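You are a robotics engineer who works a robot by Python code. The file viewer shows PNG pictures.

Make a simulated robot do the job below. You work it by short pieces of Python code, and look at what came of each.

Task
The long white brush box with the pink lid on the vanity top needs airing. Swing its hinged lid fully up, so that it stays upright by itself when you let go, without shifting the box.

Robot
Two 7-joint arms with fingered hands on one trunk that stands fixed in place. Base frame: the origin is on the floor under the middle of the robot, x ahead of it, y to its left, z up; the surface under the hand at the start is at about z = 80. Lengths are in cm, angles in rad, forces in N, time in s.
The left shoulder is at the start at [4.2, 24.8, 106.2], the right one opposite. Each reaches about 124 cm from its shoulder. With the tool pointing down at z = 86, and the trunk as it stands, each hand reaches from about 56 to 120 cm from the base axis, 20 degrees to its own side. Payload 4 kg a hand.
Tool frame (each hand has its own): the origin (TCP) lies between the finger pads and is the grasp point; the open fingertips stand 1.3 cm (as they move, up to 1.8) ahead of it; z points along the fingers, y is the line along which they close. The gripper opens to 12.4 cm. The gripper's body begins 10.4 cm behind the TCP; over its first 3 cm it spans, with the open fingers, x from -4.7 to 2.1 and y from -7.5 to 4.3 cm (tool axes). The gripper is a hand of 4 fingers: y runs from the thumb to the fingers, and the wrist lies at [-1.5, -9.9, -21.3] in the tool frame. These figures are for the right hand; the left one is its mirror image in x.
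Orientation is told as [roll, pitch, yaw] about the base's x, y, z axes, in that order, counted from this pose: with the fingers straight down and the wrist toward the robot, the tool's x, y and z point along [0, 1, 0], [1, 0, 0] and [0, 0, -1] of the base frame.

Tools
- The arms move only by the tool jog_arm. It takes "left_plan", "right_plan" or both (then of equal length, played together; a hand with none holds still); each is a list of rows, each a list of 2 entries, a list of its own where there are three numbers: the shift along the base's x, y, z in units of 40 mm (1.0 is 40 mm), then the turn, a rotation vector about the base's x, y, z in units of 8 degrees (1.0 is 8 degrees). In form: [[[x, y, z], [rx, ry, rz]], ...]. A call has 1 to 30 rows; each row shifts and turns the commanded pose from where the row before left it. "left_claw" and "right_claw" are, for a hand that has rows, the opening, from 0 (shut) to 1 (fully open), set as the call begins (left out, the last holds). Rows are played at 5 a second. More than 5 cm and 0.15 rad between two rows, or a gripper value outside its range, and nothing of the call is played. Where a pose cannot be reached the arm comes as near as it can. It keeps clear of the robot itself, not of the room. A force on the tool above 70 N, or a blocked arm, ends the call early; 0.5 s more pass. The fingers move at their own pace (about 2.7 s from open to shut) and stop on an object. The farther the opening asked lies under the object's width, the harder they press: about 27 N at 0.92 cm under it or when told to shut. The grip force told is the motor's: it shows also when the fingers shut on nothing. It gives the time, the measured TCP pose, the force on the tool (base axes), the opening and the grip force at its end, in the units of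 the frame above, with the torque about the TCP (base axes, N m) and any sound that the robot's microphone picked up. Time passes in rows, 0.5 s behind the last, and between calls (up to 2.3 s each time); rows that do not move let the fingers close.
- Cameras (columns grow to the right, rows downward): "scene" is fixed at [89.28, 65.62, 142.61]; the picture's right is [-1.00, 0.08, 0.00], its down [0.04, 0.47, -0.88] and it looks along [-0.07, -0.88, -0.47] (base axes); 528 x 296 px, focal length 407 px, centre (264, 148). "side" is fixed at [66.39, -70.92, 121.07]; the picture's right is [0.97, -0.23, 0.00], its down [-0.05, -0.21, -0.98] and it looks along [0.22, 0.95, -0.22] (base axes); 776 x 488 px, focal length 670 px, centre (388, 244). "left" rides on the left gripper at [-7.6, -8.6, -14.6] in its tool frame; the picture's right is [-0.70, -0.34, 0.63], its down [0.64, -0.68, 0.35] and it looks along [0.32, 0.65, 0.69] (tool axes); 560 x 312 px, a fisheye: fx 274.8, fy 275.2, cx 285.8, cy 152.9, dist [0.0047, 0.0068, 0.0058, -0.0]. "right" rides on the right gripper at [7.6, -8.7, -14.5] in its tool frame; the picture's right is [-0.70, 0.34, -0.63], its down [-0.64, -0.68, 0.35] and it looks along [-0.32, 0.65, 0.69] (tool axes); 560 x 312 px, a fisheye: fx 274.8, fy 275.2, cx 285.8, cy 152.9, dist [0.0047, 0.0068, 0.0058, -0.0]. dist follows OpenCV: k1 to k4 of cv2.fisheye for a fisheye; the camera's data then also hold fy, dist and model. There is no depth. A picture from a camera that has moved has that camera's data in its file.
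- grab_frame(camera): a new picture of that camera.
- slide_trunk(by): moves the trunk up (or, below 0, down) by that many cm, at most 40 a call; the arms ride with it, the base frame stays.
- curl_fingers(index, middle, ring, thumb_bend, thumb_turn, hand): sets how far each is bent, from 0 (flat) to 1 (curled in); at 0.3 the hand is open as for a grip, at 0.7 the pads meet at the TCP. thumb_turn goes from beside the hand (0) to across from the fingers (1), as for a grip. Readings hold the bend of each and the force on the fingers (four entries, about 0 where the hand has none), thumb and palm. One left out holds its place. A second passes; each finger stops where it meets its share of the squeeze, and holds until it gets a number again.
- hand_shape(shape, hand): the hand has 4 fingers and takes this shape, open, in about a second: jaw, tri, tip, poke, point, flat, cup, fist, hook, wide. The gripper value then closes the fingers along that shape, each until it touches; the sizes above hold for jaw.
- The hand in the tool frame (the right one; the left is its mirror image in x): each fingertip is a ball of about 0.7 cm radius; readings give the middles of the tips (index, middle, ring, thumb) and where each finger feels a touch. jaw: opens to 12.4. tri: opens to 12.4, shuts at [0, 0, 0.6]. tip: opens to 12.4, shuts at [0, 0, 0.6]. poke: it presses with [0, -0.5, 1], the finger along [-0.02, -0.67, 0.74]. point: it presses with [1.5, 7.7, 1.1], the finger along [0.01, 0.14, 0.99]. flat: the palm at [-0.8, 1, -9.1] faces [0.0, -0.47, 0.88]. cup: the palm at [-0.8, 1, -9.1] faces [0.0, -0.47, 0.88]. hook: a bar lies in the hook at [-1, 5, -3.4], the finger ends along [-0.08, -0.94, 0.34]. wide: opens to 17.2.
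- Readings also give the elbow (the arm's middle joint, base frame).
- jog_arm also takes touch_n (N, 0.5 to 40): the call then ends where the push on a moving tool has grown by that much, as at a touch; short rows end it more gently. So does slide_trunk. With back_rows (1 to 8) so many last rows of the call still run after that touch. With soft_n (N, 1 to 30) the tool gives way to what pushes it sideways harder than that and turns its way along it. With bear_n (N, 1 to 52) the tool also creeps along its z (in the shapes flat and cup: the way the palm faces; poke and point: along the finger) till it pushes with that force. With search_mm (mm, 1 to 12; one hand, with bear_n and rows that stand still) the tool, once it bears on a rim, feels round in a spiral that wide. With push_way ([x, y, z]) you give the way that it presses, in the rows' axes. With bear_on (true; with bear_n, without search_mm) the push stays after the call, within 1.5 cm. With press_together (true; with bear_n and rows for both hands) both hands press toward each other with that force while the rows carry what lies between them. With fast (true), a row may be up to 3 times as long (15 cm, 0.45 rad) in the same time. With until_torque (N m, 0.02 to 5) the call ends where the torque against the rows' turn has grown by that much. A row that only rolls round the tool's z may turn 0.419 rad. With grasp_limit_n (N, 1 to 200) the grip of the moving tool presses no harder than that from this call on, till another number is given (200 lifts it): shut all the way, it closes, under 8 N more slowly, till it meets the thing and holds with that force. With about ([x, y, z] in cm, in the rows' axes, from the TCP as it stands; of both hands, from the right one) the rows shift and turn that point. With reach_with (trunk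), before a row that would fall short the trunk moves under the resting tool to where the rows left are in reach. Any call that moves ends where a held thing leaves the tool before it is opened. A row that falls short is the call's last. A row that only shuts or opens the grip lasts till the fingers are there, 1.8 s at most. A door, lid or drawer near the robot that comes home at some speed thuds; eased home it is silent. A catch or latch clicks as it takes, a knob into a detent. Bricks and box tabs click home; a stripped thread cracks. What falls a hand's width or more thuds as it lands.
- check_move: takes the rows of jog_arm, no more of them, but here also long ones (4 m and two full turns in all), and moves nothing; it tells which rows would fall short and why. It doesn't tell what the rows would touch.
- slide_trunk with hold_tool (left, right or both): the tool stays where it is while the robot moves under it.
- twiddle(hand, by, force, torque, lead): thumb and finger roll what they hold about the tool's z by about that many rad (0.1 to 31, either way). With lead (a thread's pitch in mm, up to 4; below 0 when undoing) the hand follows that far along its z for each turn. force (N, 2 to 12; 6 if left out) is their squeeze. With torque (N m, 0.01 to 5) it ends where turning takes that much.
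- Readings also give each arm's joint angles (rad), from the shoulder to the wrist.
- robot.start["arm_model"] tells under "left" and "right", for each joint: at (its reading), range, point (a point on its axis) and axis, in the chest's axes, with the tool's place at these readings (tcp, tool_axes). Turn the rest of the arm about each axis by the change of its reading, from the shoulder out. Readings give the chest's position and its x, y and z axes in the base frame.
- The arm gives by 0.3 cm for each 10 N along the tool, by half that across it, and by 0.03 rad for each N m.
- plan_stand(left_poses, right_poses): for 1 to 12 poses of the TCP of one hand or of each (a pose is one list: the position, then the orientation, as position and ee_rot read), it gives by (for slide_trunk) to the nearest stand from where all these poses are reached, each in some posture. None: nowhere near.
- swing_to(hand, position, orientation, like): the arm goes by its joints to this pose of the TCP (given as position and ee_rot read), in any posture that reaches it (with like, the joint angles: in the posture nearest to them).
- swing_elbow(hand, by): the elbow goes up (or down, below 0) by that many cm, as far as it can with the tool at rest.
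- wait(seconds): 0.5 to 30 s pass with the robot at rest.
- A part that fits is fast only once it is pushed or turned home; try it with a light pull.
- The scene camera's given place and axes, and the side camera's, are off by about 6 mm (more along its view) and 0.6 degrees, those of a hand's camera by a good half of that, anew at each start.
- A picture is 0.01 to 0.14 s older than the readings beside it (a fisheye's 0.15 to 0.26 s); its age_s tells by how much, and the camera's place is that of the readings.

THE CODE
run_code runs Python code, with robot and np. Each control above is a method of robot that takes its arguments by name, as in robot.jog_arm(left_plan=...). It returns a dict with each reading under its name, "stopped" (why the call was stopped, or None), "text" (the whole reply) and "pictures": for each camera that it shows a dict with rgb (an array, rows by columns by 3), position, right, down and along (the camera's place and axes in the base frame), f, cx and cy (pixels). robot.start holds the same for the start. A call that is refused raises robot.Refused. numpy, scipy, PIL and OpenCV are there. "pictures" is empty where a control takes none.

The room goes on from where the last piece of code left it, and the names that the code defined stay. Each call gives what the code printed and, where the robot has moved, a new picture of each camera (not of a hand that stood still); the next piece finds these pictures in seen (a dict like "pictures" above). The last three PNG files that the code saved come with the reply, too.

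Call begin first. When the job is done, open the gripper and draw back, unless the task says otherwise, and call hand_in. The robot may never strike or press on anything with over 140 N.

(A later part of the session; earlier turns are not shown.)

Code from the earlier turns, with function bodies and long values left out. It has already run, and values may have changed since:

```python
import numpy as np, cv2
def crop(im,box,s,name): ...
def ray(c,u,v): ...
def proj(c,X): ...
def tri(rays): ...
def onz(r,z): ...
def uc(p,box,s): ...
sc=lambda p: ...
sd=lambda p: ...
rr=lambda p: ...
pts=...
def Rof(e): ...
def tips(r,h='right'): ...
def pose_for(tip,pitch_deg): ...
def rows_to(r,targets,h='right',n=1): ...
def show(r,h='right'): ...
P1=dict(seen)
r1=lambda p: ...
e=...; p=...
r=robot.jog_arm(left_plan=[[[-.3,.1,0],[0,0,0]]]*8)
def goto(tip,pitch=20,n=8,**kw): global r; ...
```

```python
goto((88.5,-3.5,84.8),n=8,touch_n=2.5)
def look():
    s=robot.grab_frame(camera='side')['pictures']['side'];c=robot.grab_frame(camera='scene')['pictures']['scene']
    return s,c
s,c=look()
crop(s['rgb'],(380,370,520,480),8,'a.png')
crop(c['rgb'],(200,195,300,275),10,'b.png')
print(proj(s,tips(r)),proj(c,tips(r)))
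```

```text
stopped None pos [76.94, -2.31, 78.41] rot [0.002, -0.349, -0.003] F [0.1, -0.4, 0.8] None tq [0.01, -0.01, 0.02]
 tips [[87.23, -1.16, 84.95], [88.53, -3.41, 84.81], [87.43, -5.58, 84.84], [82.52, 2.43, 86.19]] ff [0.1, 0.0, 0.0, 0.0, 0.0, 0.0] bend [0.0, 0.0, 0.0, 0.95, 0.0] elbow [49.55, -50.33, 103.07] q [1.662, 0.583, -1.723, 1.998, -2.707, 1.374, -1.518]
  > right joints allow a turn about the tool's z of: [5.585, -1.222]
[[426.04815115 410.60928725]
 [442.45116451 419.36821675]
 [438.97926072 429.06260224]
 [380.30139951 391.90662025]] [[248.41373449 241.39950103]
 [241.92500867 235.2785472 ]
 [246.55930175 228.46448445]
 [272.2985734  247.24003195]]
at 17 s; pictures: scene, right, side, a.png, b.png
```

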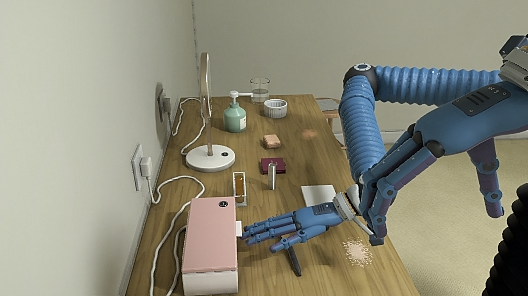

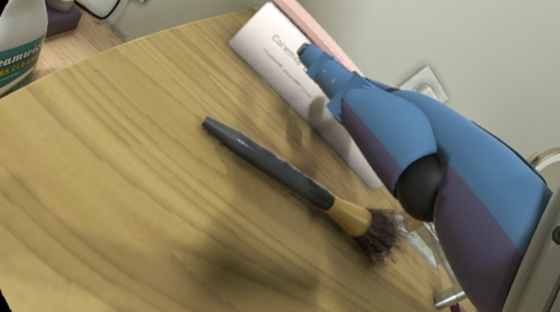

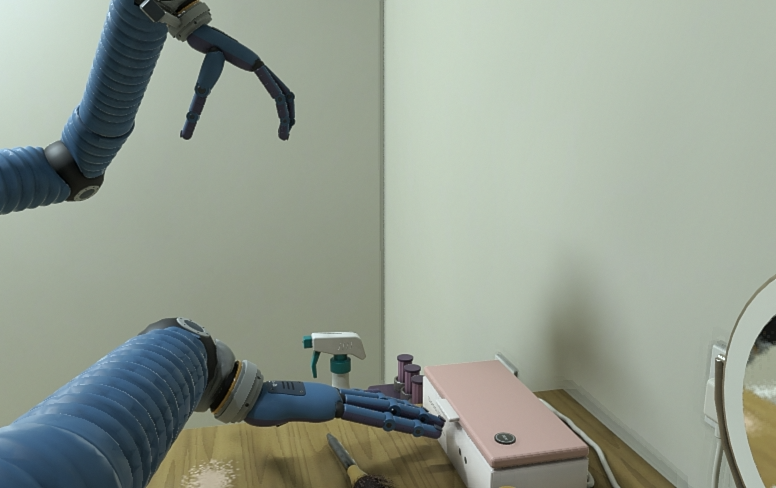

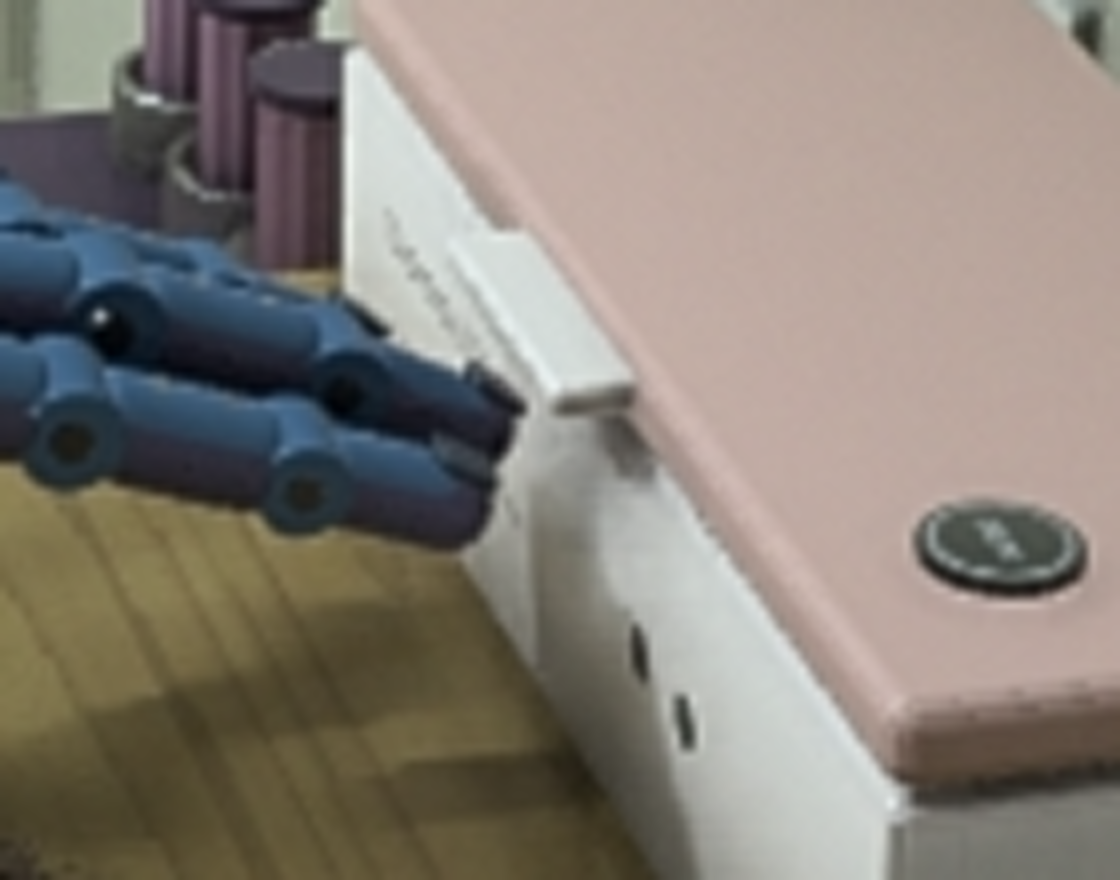

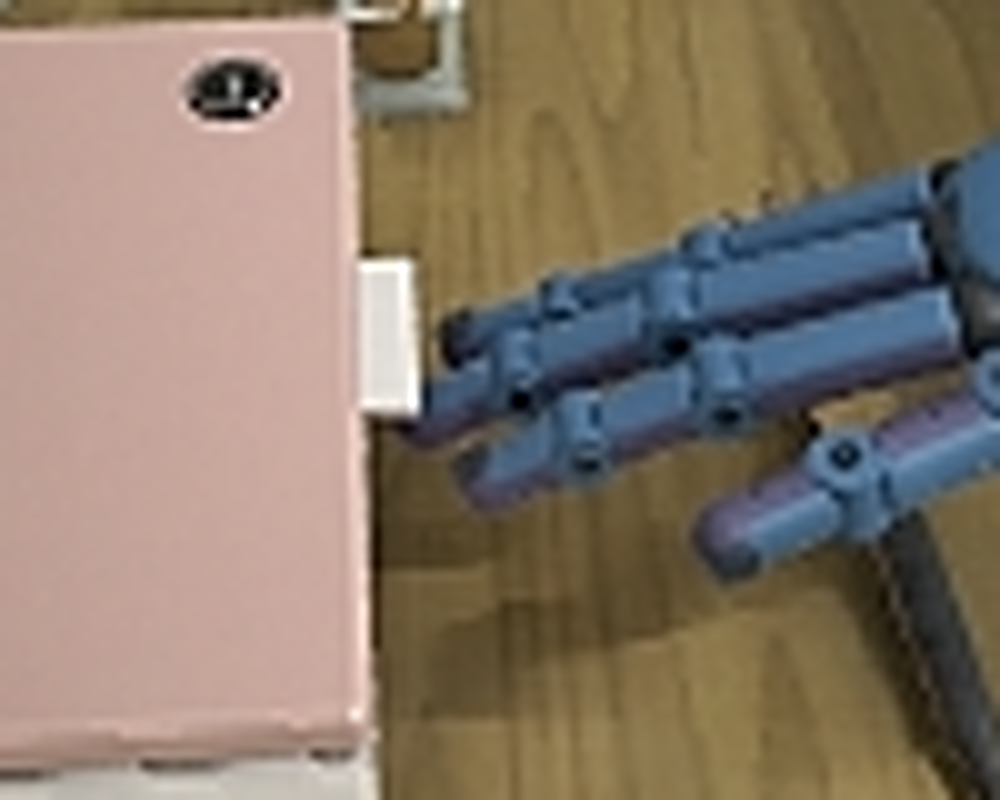

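```python
goto((88.98,-3.5,84.9),n=3,touch_n=2.5)
goto((89.03,-3.5,87.3),n=10,touch_n=5)
s,c=look()
crop(s['rgb'],(380,330,620,488),5,'a.png')
crop(c['rgb'],(160,170,300,296),7,'b.png')
```

```text
stopped None pos [77.3, -2.35, 78.54] rot [0.002, -0.346, 0.005] F [0.0, 0.3, -0.1] None tq [-0.02, 0.01, 0.01]
 tips [[87.6, -1.11, 85.05], [88.92, -3.36, 84.9], [87.84, -5.53, 84.94], [82.86, 2.44, 86.3]] ff [0.0, 0.1, 0.0, 0.1, 0.0, 0.1] bend [0.0, 0.0, 0.0, 0.95, 0.0] elbow [49.37, -50.41, 103.2] q [1.665, 0.585, -1.721, 1.991, -2.704, 1.358, -1.531]
  > right joints allow a turn about the tool's z of: [5.585, -1.222]
stopped None pos [77.37, -2.51, 81.01] rot [0.0, -0.352, 0.008] F [0.6, 0.1, -0.3] None tq [0.02, 0.05, 0.02]
 tips [[87.62, -1.24, 87.58], [88.82, -3.44, 87.47], [87.88, -5.66, 87.48], [82.88, 2.3, 88.8]] ff [0.0, 0.4, 0.0, 0.1, 0.0, 0.0] bend [0.0, 0.0, 0.0, 0.95, 0.0] elbow [49.35, -50.78, 104.44] q [1.691, 0.59, -1.703, 2.0, -2.672, 1.368, -1.55]
  > right joints allow a turn about the tool's z of: [5.061, -1.222]
at 21 s; pictures: scene, right, side, a.png, b.png
```

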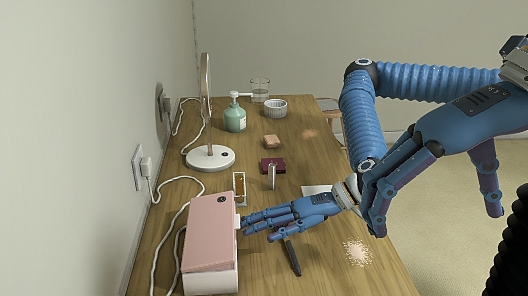

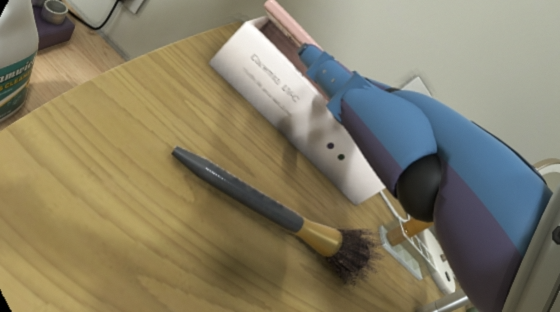

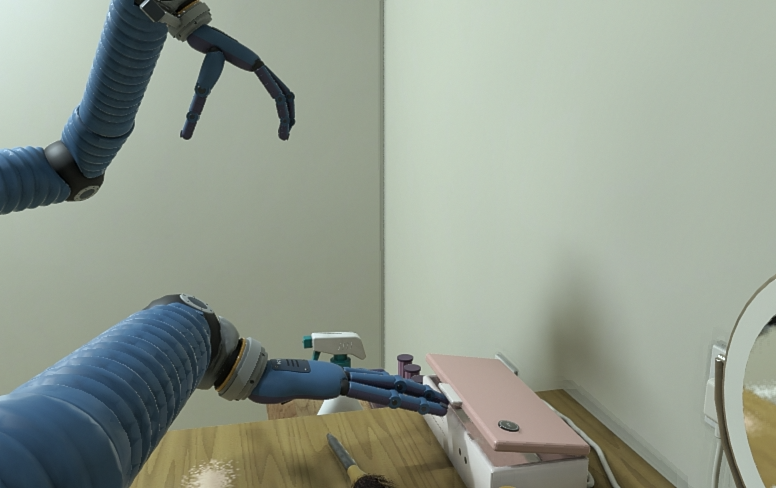

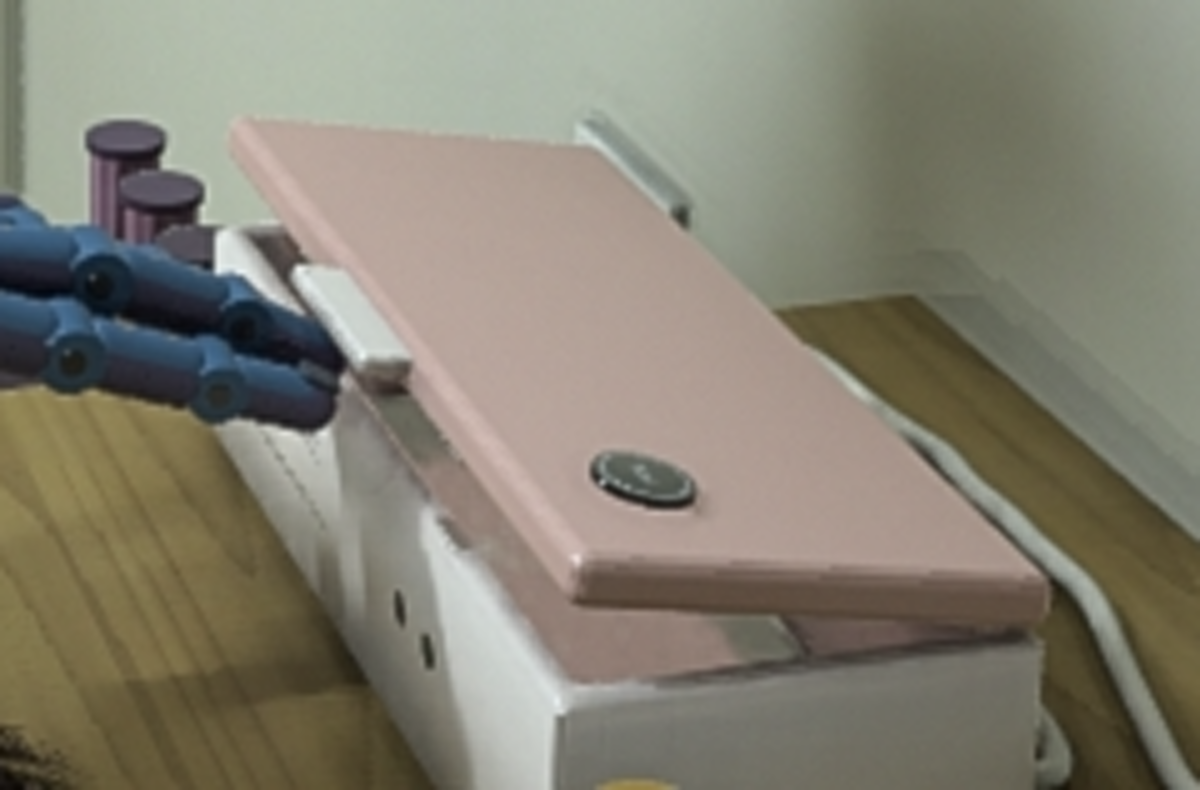

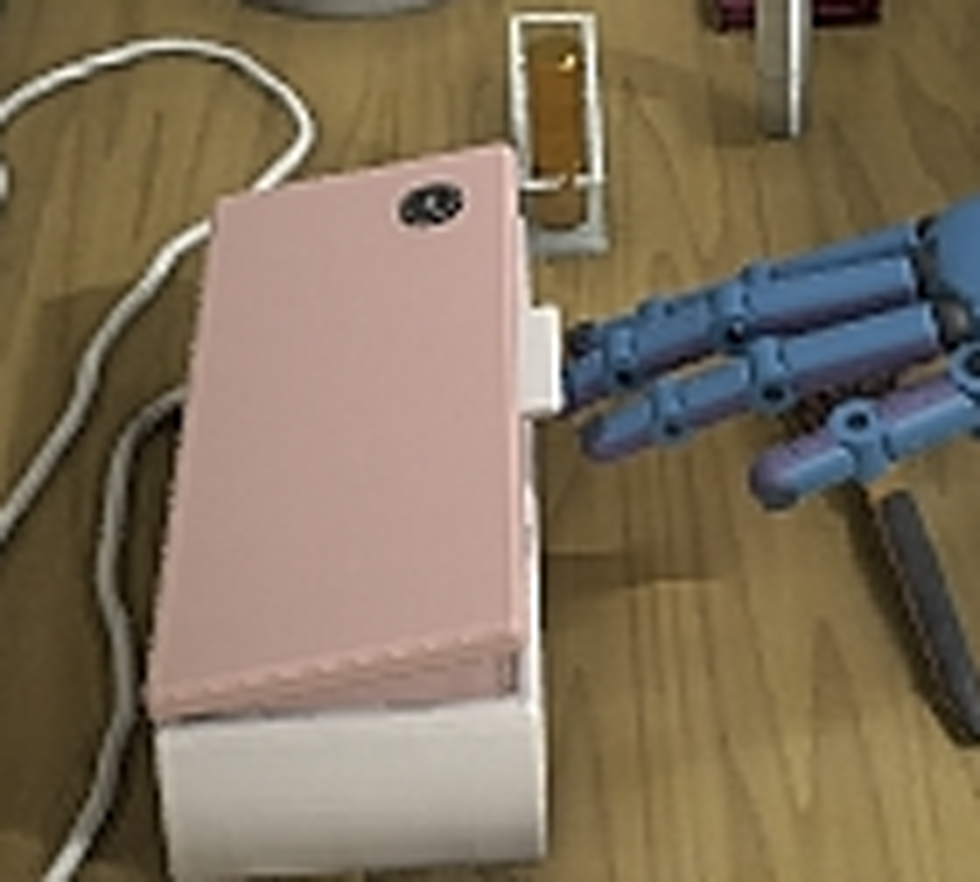

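```python
H=np.array([100.3,-3.5,86.0])
def arc(a0,a1,r0,r1,n,pitch=20,**kw):
    global r
    tg=[]
    for a,rad in zip(np.linspace(a0,a1,n+1)[1:],np.linspace(r0,r1,n+1)[1:]):
        a=np.radians(a)
        p,e=pose_for(H+rad*np.array([-np.cos(a),0,np.sin(a)]),pitch);tg.append(list(p)+e)
    r=robot.jog_arm(right_plan=rows_to(r,tg),**kw)
    show(r)
    t=tips(r)[1]-H;print('a',np.degrees(np.arctan2(t[2],-t[0])).round(1),'r',np.hypot(t[0],t[2]).round(2))
def views():
    global s,c
    s,c=look()
    crop(s['rgb'],(400,260,660,488),4,'a.png')
    crop(c['rgb'],(140,140,300,296),6,'b.png')
arc(7.3,18,11.5,11.1,6,touch_n=4)
if not r['stopped']: arc(18,42,11.1,11.0,12,touch_n=4)
views()
```

```text
stopped None pos [78.24, -2.4, 82.75] rot [-0.002, -0.349, -0.008] F [-0.6, 0.0, 0.7] None tq [-0.03, 0.03, -0.03]
 tips [[88.53, -1.29, 89.29], [89.79, -3.61, 88.99], [88.71, -5.71, 89.2], [83.85, 2.34, 90.51]] ff [0.0, 0.7, 0.1, 0.0, 0.0, 0.0] bend [0.0, 0.0, 0.0, 0.95, 0.0] elbow [49.43, -50.5, 105.48] q [1.714, 0.583, -1.688, 1.984, -2.637, 1.379, -1.566]
  > right joints allow a turn about the tool's z of: [5.061, -1.222]
a 15.9 r 10.92
stopped None pos [80.44, -2.33, 87.0] rot [0.007, -0.347, 0.0] F [0.0, 0.7, -0.8] None tq [0.02, -0.04, 0.02]
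 tips [[90.73, -1.16, 93.53], [92.09, -3.41, 93.75], [90.81, -5.71, 92.83], [86.01, 2.4, 94.79]] ff [0.0, 0.2, 0.1, 0.0, 0.0, 0.1] bend [0.0, 0.0, 0.01, 0.95, 0.0] elbow [49.61, -50.33, 107.73] q [1.758, 0.581, -1.651, 1.941, -2.566, 1.349, -1.623]
  > right joints allow a turn about the tool's z of: [5.061, -1.047]
a 43.3 r 11.29
at 25 s; pictures: scene, right, side, a.png, b.png
```

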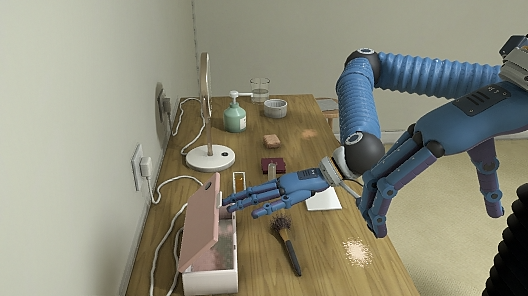

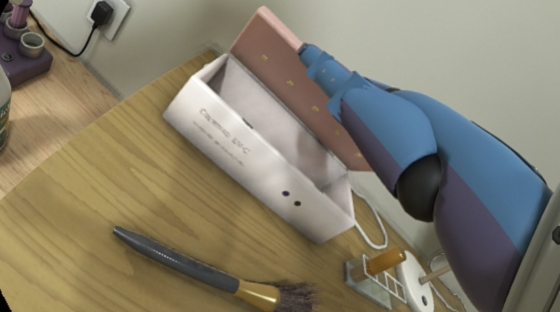

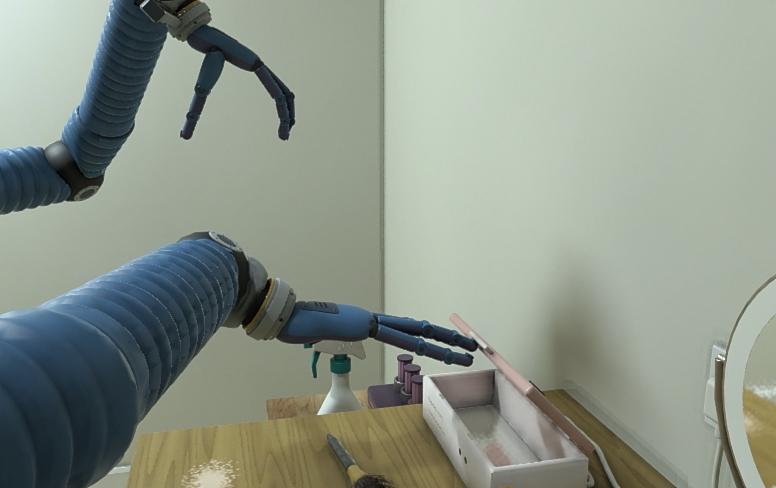

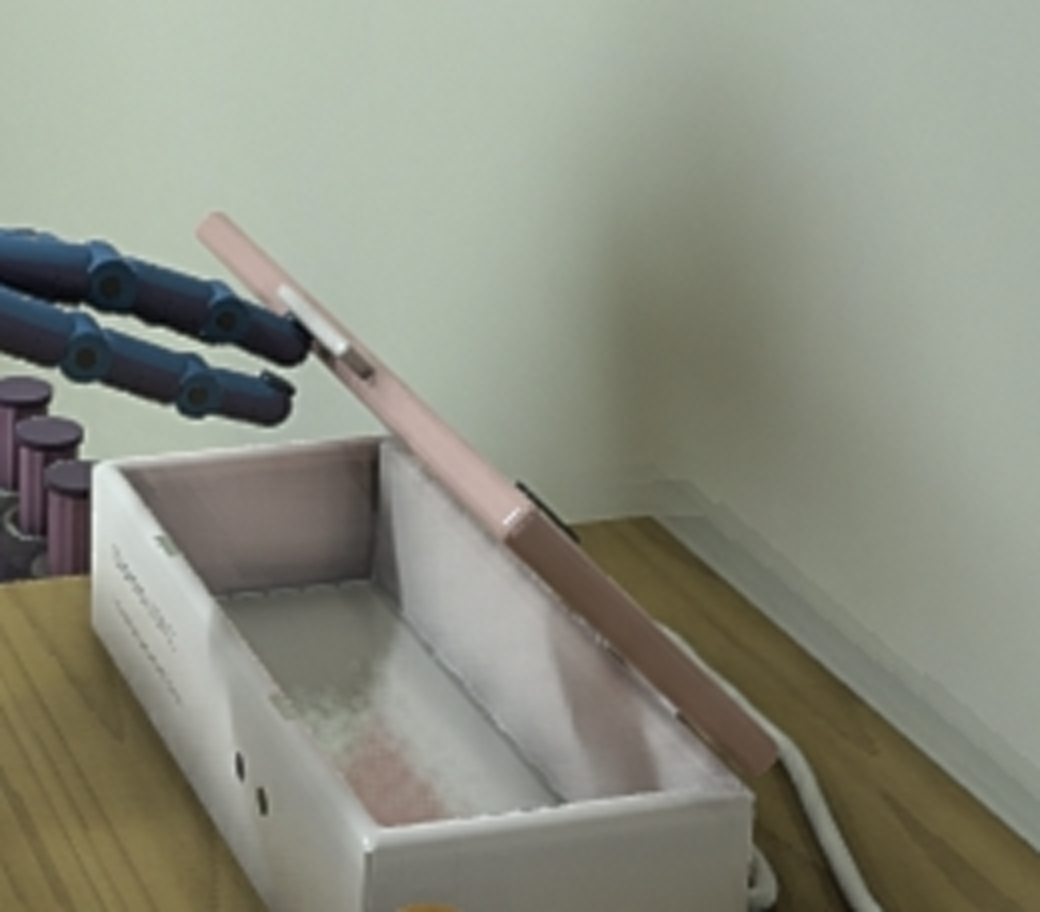

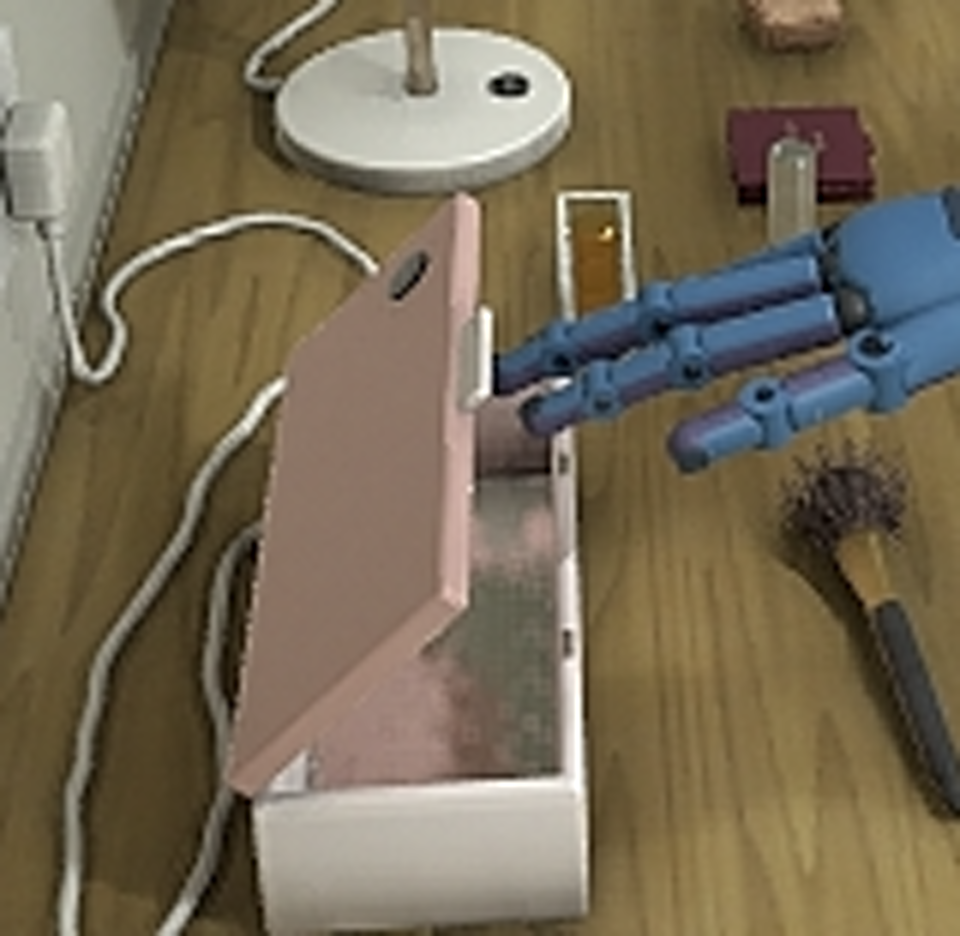

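```python
arc(42,76,11.0,10.8,17,touch_n=3)
views()
```

```text
stopped None pos [86.25, -2.64, 90.22] rot [-0.004, -0.356, 0.002] F [0.3, 0.0, 0.5] None tq [0.02, -0.01, -0.01]
 tips [[96.49, -1.42, 96.83], [97.8, -3.6, 96.67], [96.57, -5.98, 96.18], [91.76, 2.16, 98.01]] ff [0.0, 0.0, 0.0, 0.0, 0.0, 0.0] bend [0.0, 0.0, 0.01, 0.95, 0.0] elbow [50.62, -48.7, 109.11] q [1.787, 0.546, -1.632, 1.801, -2.515, 1.281, -1.714]
  > right joints allow a turn about the tool's z of: [5.061, -1.047]
a 76.8 r 10.96
at 29 s; pictures: scene, right, side, a.png, b.png
```

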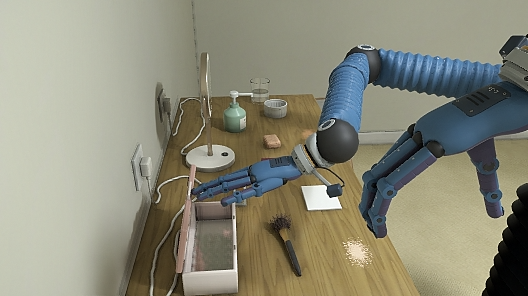

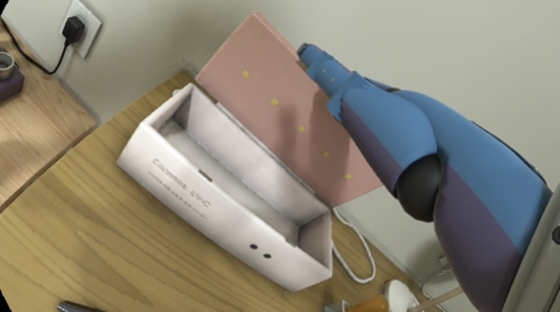

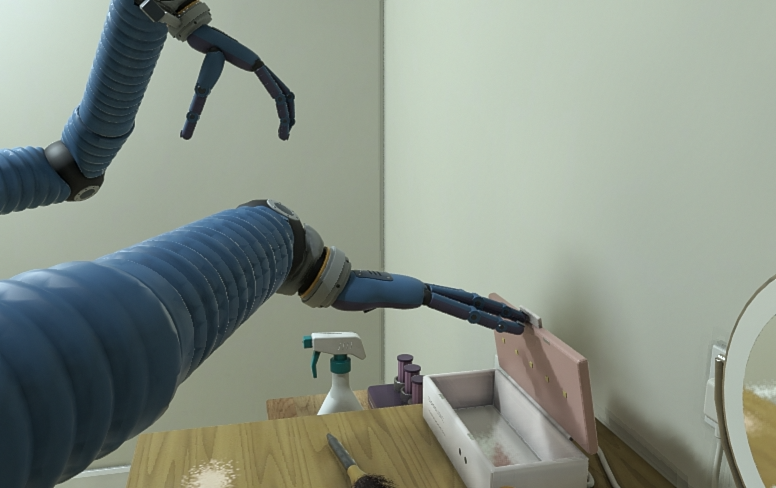

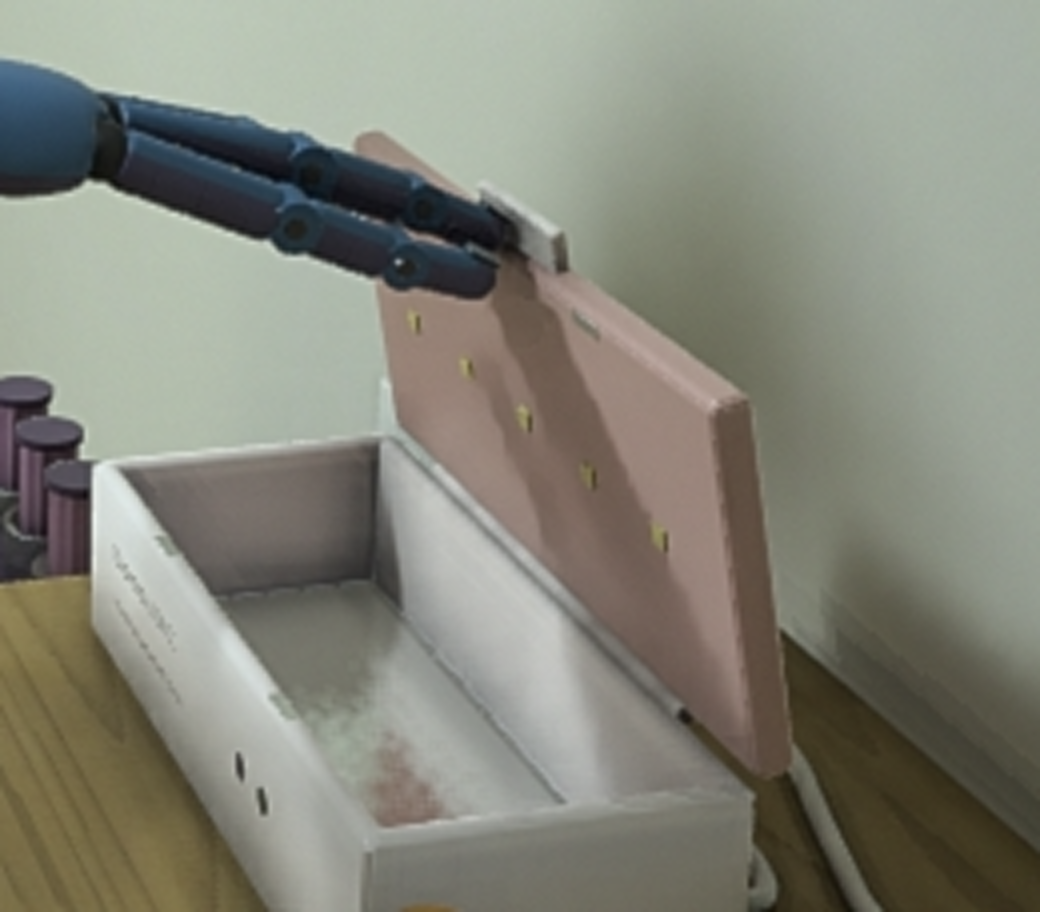

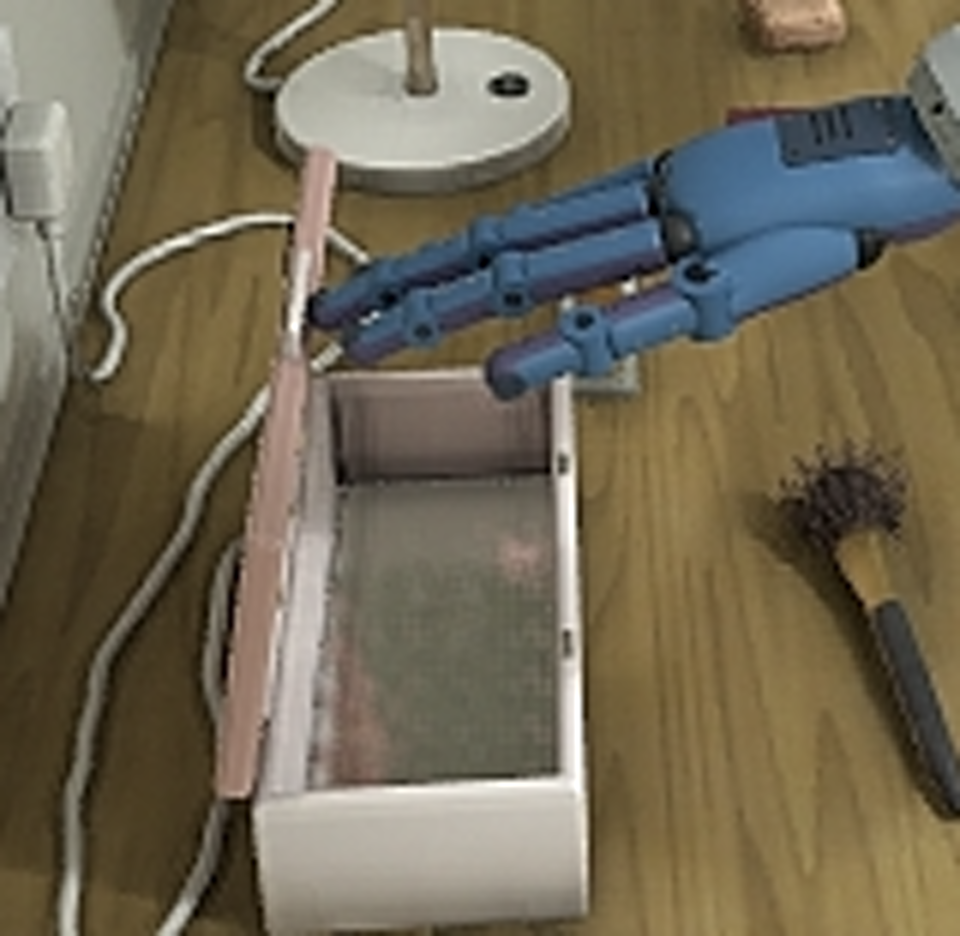

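```python
def ony(rr_,y):
    o,d=rr_;return o+d*(y-o[1])/d[1]
def lidang(ptop,pbot):
    A=ony(ray(s,*uc(ptop,(400,260),4)),-15.1);B=ony(ray(s,*uc(pbot,(400,260),4)),-15.1)
    d=A-B;print(A.round(2),B.round(2),'lid angle',np.degrees(np.arctan2(d[2],-d[0])).round(1))
lidang((750,400),(792,770))
arc(76,89,10.8,10.7,10,touch_n=2)
views()
```

```text
[ 99.48 -15.1   95.74] [101.39 -15.1   85.5 ] lid angle 79.5
stopped None pos [88.32, -2.43, 90.32] rot [-0.005, -0.347, 0.004] F [-0.5, 0.1, -0.1] None tq [-0.02, 0.0, 0.02]
 tips [[98.61, -1.19, 96.83], [99.93, -3.36, 96.67], [98.69, -5.75, 96.19], [93.89, 2.39, 98.06]] ff [0.0, 0.2, 0.0, 0.1, 0.0, 0.0] bend [0.0, 0.0, 0.01, 0.95, 0.0] elbow [50.93, -47.37, 109.49] q [1.803, 0.524, -1.644, 1.738, -2.489, 1.244, -1.738]
  > right joints allow a turn about the tool's z of: [5.236, -0.873]
a 88.0 r 10.68
at 32 s; pictures: scene, right, side, a.png, b.png
```

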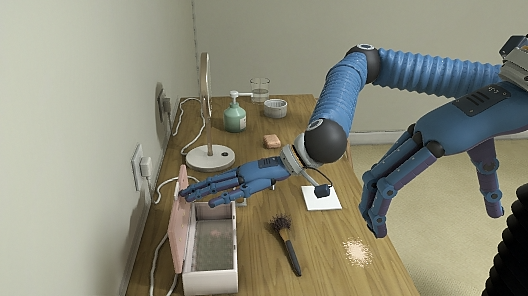

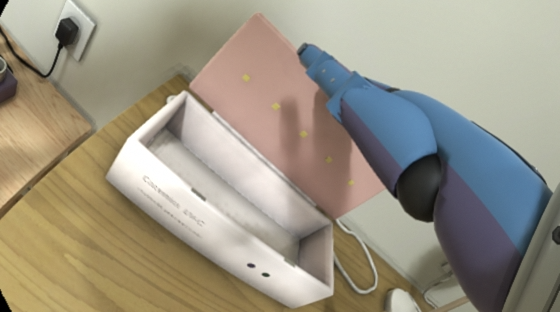

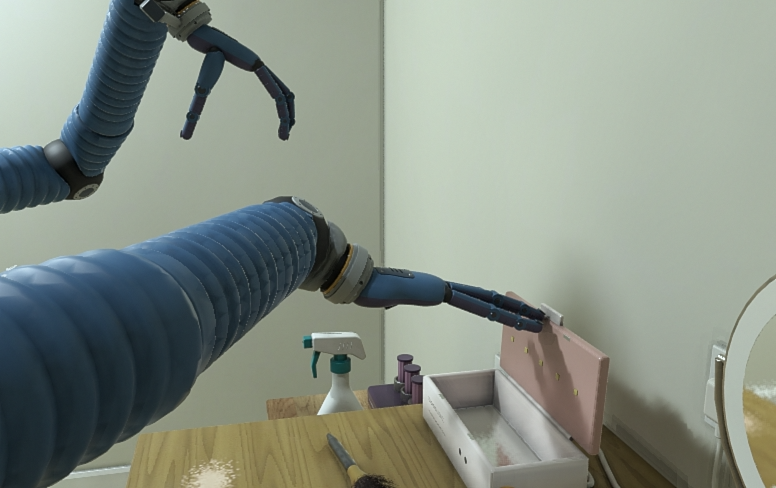

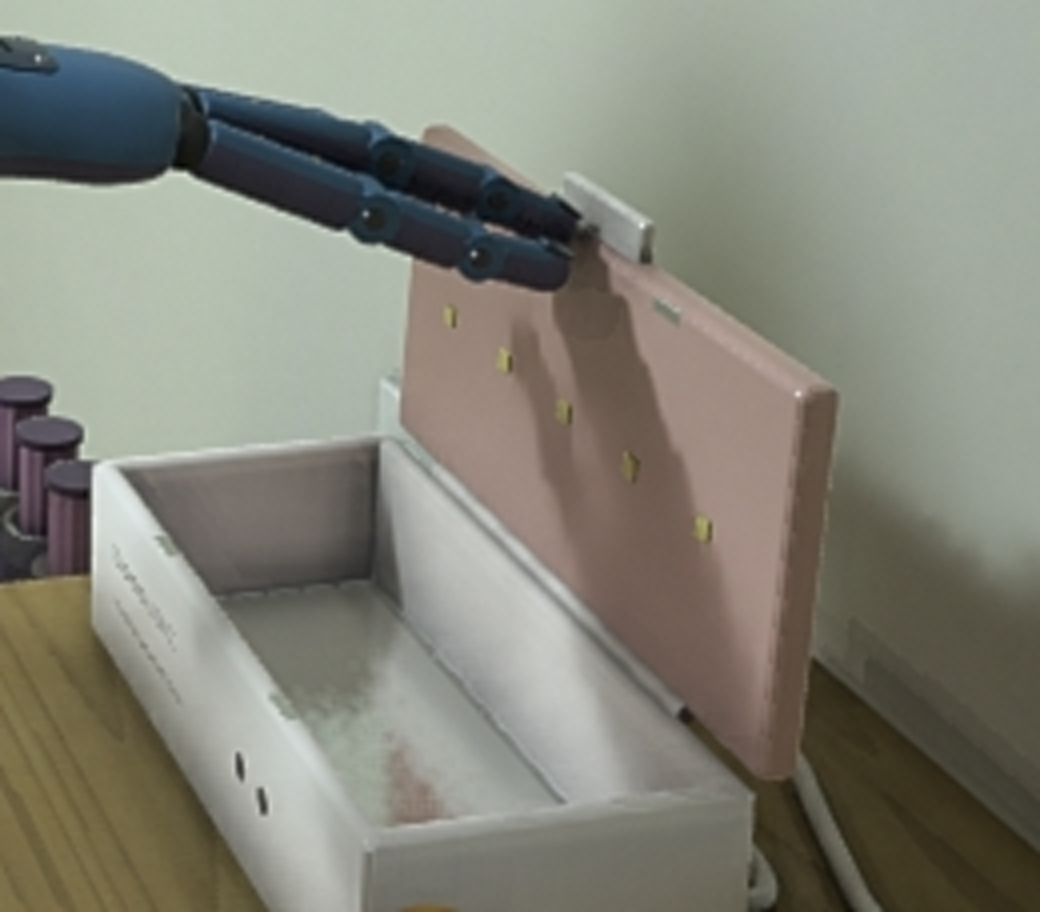

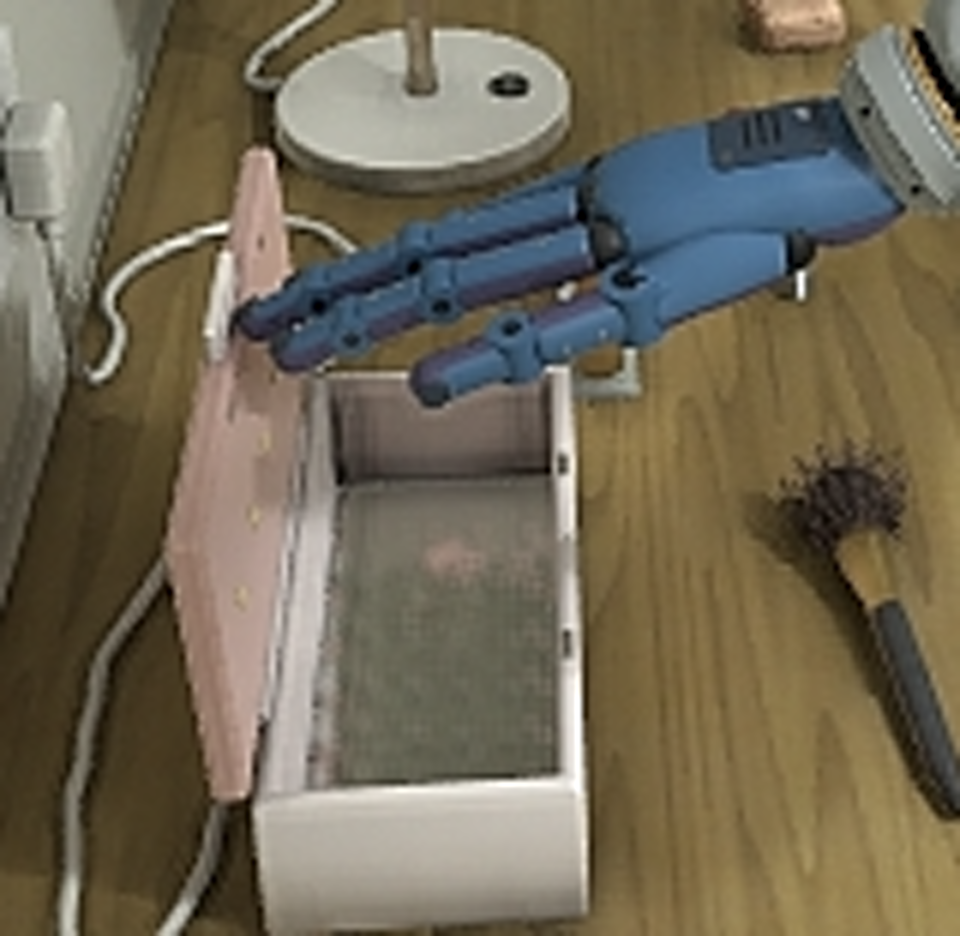

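```python
lidang((838,390),(797,775))
ref=s['rgb'].copy();refc=c['rgb'].copy()
def g(im): return cv2.GaussianBlur(cv2.cvtColor(np.ascontiguousarray(im),cv2.COLOR_RGB2GRAY).astype(np.float32),(0,0),0.8)
def shift(a,b,box):
    x0,y0,x1,y1=box
    W=np.eye(2,3,dtype=np.float32)
    _,W=cv2.findTransformECC(g(a)[y0:y1,x0:x1].copy(),g(b)[y0:y1,x0:x1].copy(),W,cv2.MOTION_TRANSLATION,(3,60,1e-5),None,1)
    return W[:,2].round(2)
def boxshift(): return shift(ref,s['rgb'],(418,368,470,425)),shift(ref,s['rgb'],(480,455,560,486)),shift(refc,c['rgb'],(215,262,246,295))
def lidcorner():
    im=s['rgb'].astype(int)[330:420,590:690]
    m=(im[...,0]-im[...,1])>10
    m=cv2.morphologyEx(m.astype(np.uint8),cv2.MORPH_OPEN,np.ones((3,3),np.uint8))
    ys,xs=np.nonzero(m);return xs.max()+590
print(boxshift(),lidcorner())
a=88.5
for i in range(4):
    arc(a,a+3,10.7,10.7,3,touch_n=2);a+=3
    w=robot.wait(seconds=0.6);s,c=look()
    b=boxshift()
    print('a',a,'meanF',w['right_mean force'],'ff',w['right_finger forces'],'box',b,'lid',lidcorner())
    if r['stopped'] or max(w['right_finger forces'][:3])>0.65 or np.abs(b).max()>0.5: break
views()
```

```text
[101.88 -15.1   95.79] [101.54 -15.1   85.34] lid angle 91.9
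(array([-0., -0.], dtype=float32), array([-0.,  0.], dtype=float32), array([ 0., -0.], dtype=float32)) 608
stopped None pos [89.05, -2.42, 90.32] rot [0.004, -0.344, -0.008] F [-0.3, -0.6, -0.8] None tq [0.02, 0.01, -0.03]
 tips [[99.37, -1.32, 96.81], [100.62, -3.52, 96.6], [99.41, -5.88, 96.13], [94.69, 2.28, 98.08]] ff [0.1, 0.2, 0.0, 0.0, 0.1, 0.0] bend [0.0, 0.0, 0.01, 0.95, 0.0] elbow [51.21, -47.0, 109.55] q [1.799, 0.518, -1.642, 1.721, -2.487, 1.239, -1.735]
  > right joints allow a turn about the tool's z of: [5.236, -0.873]
a 91.7 r 10.6
a 91.5 meanF [-0.03, 0.1, -0.1] ff [0.1, 0.1, 0.1, 0.1, 0.0, 0.1] box (array([-0.02, -0.01], dtype=float32), array([ 0.3 , -0.07], dtype=float32), array([0.  , 0.01], dtype=float32)) lid 613
stopped None pos [89.51, -2.45, 90.19] rot [0.001, -0.353, 0.002] F [-0.8, 0.1, 0.2] None tq [-0.02, -0.01, 0.0]
 tips [[99.76, -1.24, 96.77], [101.03, -3.43, 96.58], [99.85, -5.8, 96.1], [95.04, 2.33, 97.99]] ff [0.0, 0.2, 0.1, 0.0, 0.0, 0.0] bend [0.0, 0.0, 0.01, 0.95, 0.0] elbow [51.17, -47.15, 109.4] q [1.798, 0.517, -1.644, 1.71, -2.496, 1.223, -1.742]
  > right joints allow a turn about the tool's z of: [5.236, -0.873]
a 94.0 r 10.6
a 94.5 meanF [-0.28, -0.16, 0.05] ff [0.0, 0.1, 0.0, 0.0, 0.0, 0.0] box (array([-0.01, -0.01], dtype=float32), array([ 0.4 , -0.06], dtype=float32), array([0.  , 0.02], dtype=float32)) lid 617
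stopped None pos [90.21, -2.38, 90.27] rot [0.001, -0.353, 0.002] F [0.2, 0.4, 0.3] None tq [0.0, -0.01, 0.01]
 tips [[100.46, -1.17, 96.85], [101.86, -3.37, 96.71], [100.55, -5.73, 96.18], [95.74, 2.4, 98.07]] ff [0.1, 0.3, 0.1, 0.1, 0.0, 0.0] bend [0.0, 0.0, 0.01, 0.95, 0.0] elbow [51.28, -47.08, 109.43] q [1.798, 0.513, -1.642, 1.693, -2.494, 1.213, -1.751]
  > right joints allow a turn about the tool's z of: [5.236, -0.873]
a 98.3 r 10.83
a 97.5 meanF [-0.16, -0.24, 0.16] ff [0.1, 0.1, 0.0, 0.0, 0.1, 0.0] box (array([ 0.03, -0.08], dtype=float32), array([ 0.77, -0.18], dtype=float32), array([0.  , 0.03], dtype=float32)) lid 622
at 36 s; pictures: scene, right, side, a.png, b.png
```

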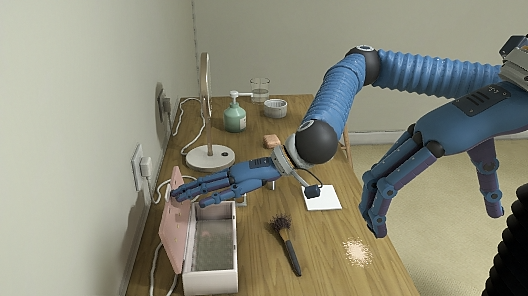

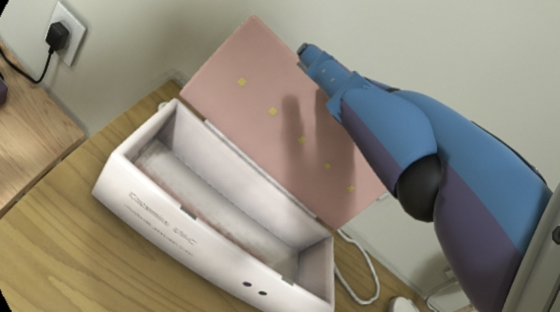

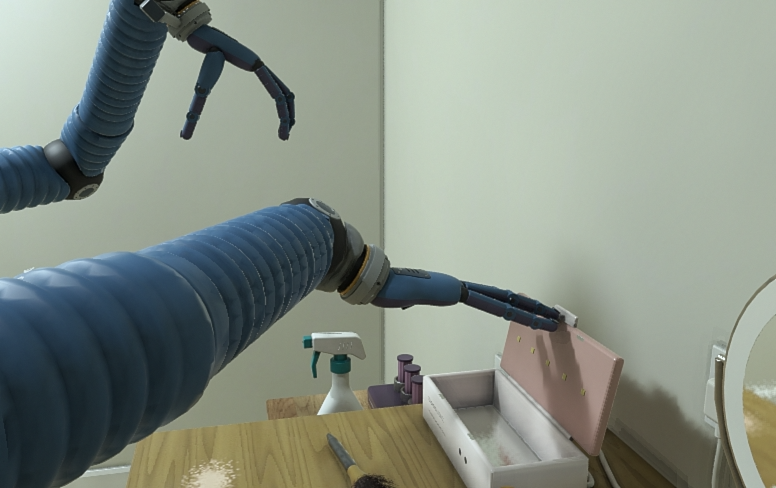

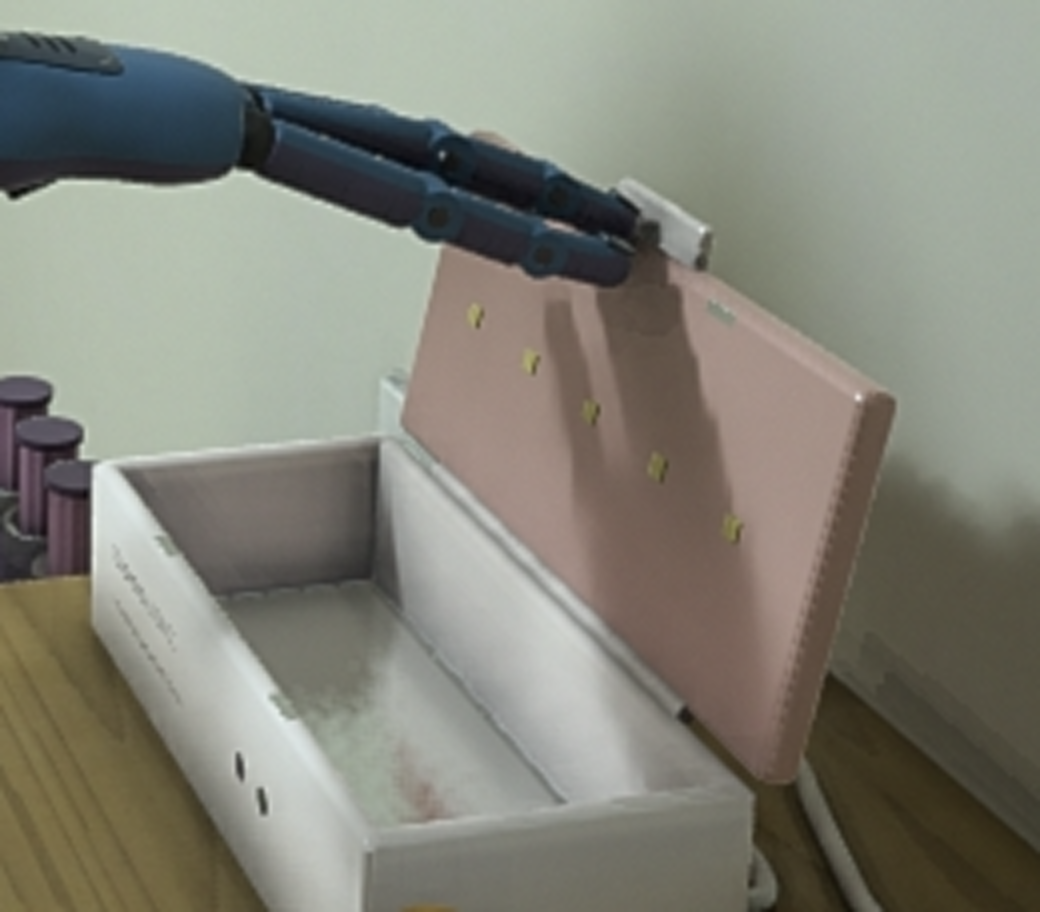

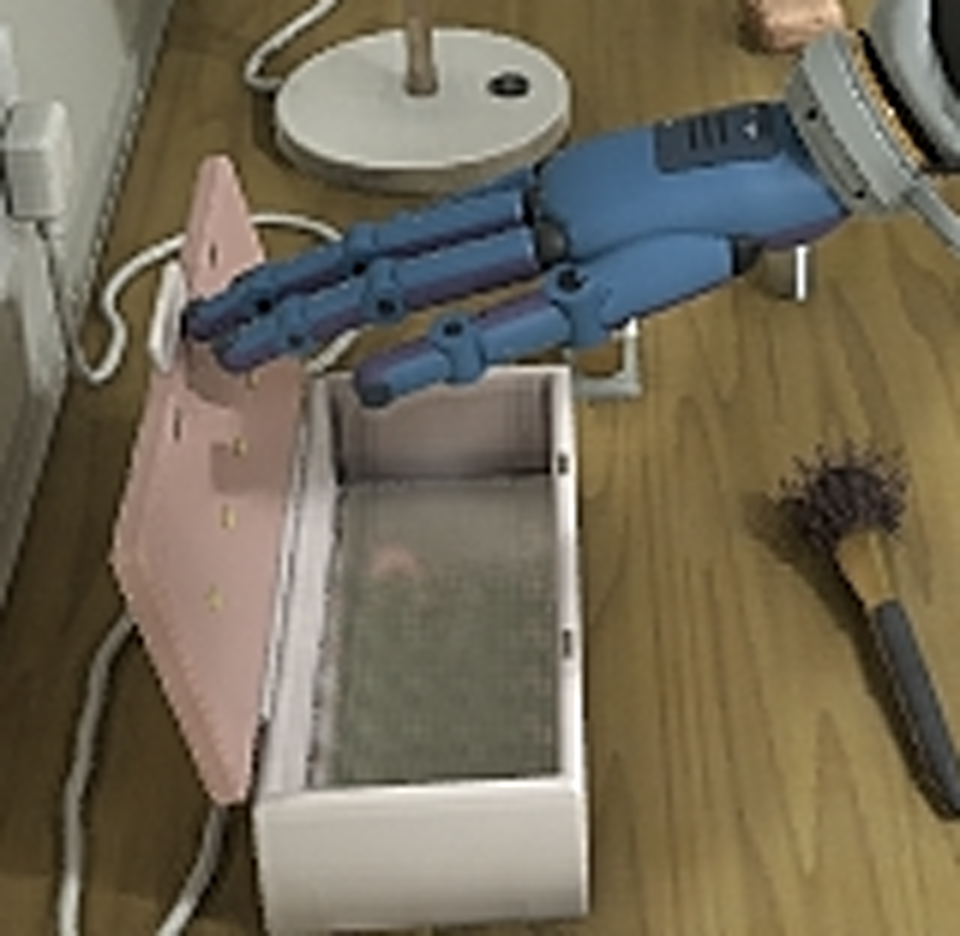

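```python
lidang((897,398),(797,780))
def boxshift(): return shift(ref,s['rgb'],(418,368,450,425)),shift(ref,s['rgb'],(455,440,497,486)),shift(refc,c['rgb'],(215,268,246,295))
print(boxshift())
for i in range(4):
    arc(a,a+2,10.6,10.6,2,touch_n=2);a+=2
    w=robot.wait(seconds=0.8);s,c=look()
    b=boxshift()
    print('a',a,'meanF',w['right_mean force'],'ff',w['right_finger forces'],'box',b,'lid',lidcorner())
    if r['stopped'] or max(w['right_finger forces'][:3])>0.55 or np.abs(b).max()>0.4: break
views()
```

```text
[103.54 -15.1   95.42] [101.55 -15.1   85.2 ] lid angle 101.0
(array([-0.02, -0.05], dtype=float32), array([ 0.27, -0.01], dtype=float32), array([0.01, 0.01], dtype=float32))
stopped None pos [90.4, -2.59, 90.13] rot [0.001, -0.35, 0.001] F [-1.2, 0.4, 1.2] None tq [0.0, -0.19, 0.01]
 tips [[100.68, -1.39, 96.68], [101.91, -3.65, 96.6], [100.75, -5.95, 96.01], [95.95, 2.18, 97.91]] ff [0.1, 1.5, 0.0, 0.1, 0.0, 0.0] bend [0.0, 0.0, 0.01, 0.95, 0.0] elbow [50.83, -46.67, 109.49] q [1.796, 0.51, -1.644, 1.686, -2.489, 1.21, -1.754]
  > right joints allow a turn about the tool's z of: [5.236, -0.873]
a 98.6 r 10.72
a 99.5 meanF [-1.3, 0.32, 1.05] ff [0.0, 1.4, 0.1, 0.1, 0.0, 0.0] box (array([ 0.16, -0.47], dtype=float32), array([ 0.57, -0.33], dtype=float32), array([-0.06, -0.19], dtype=float32)) lid 623
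at 38 s; pictures: scene, side, a.png, b.png
```

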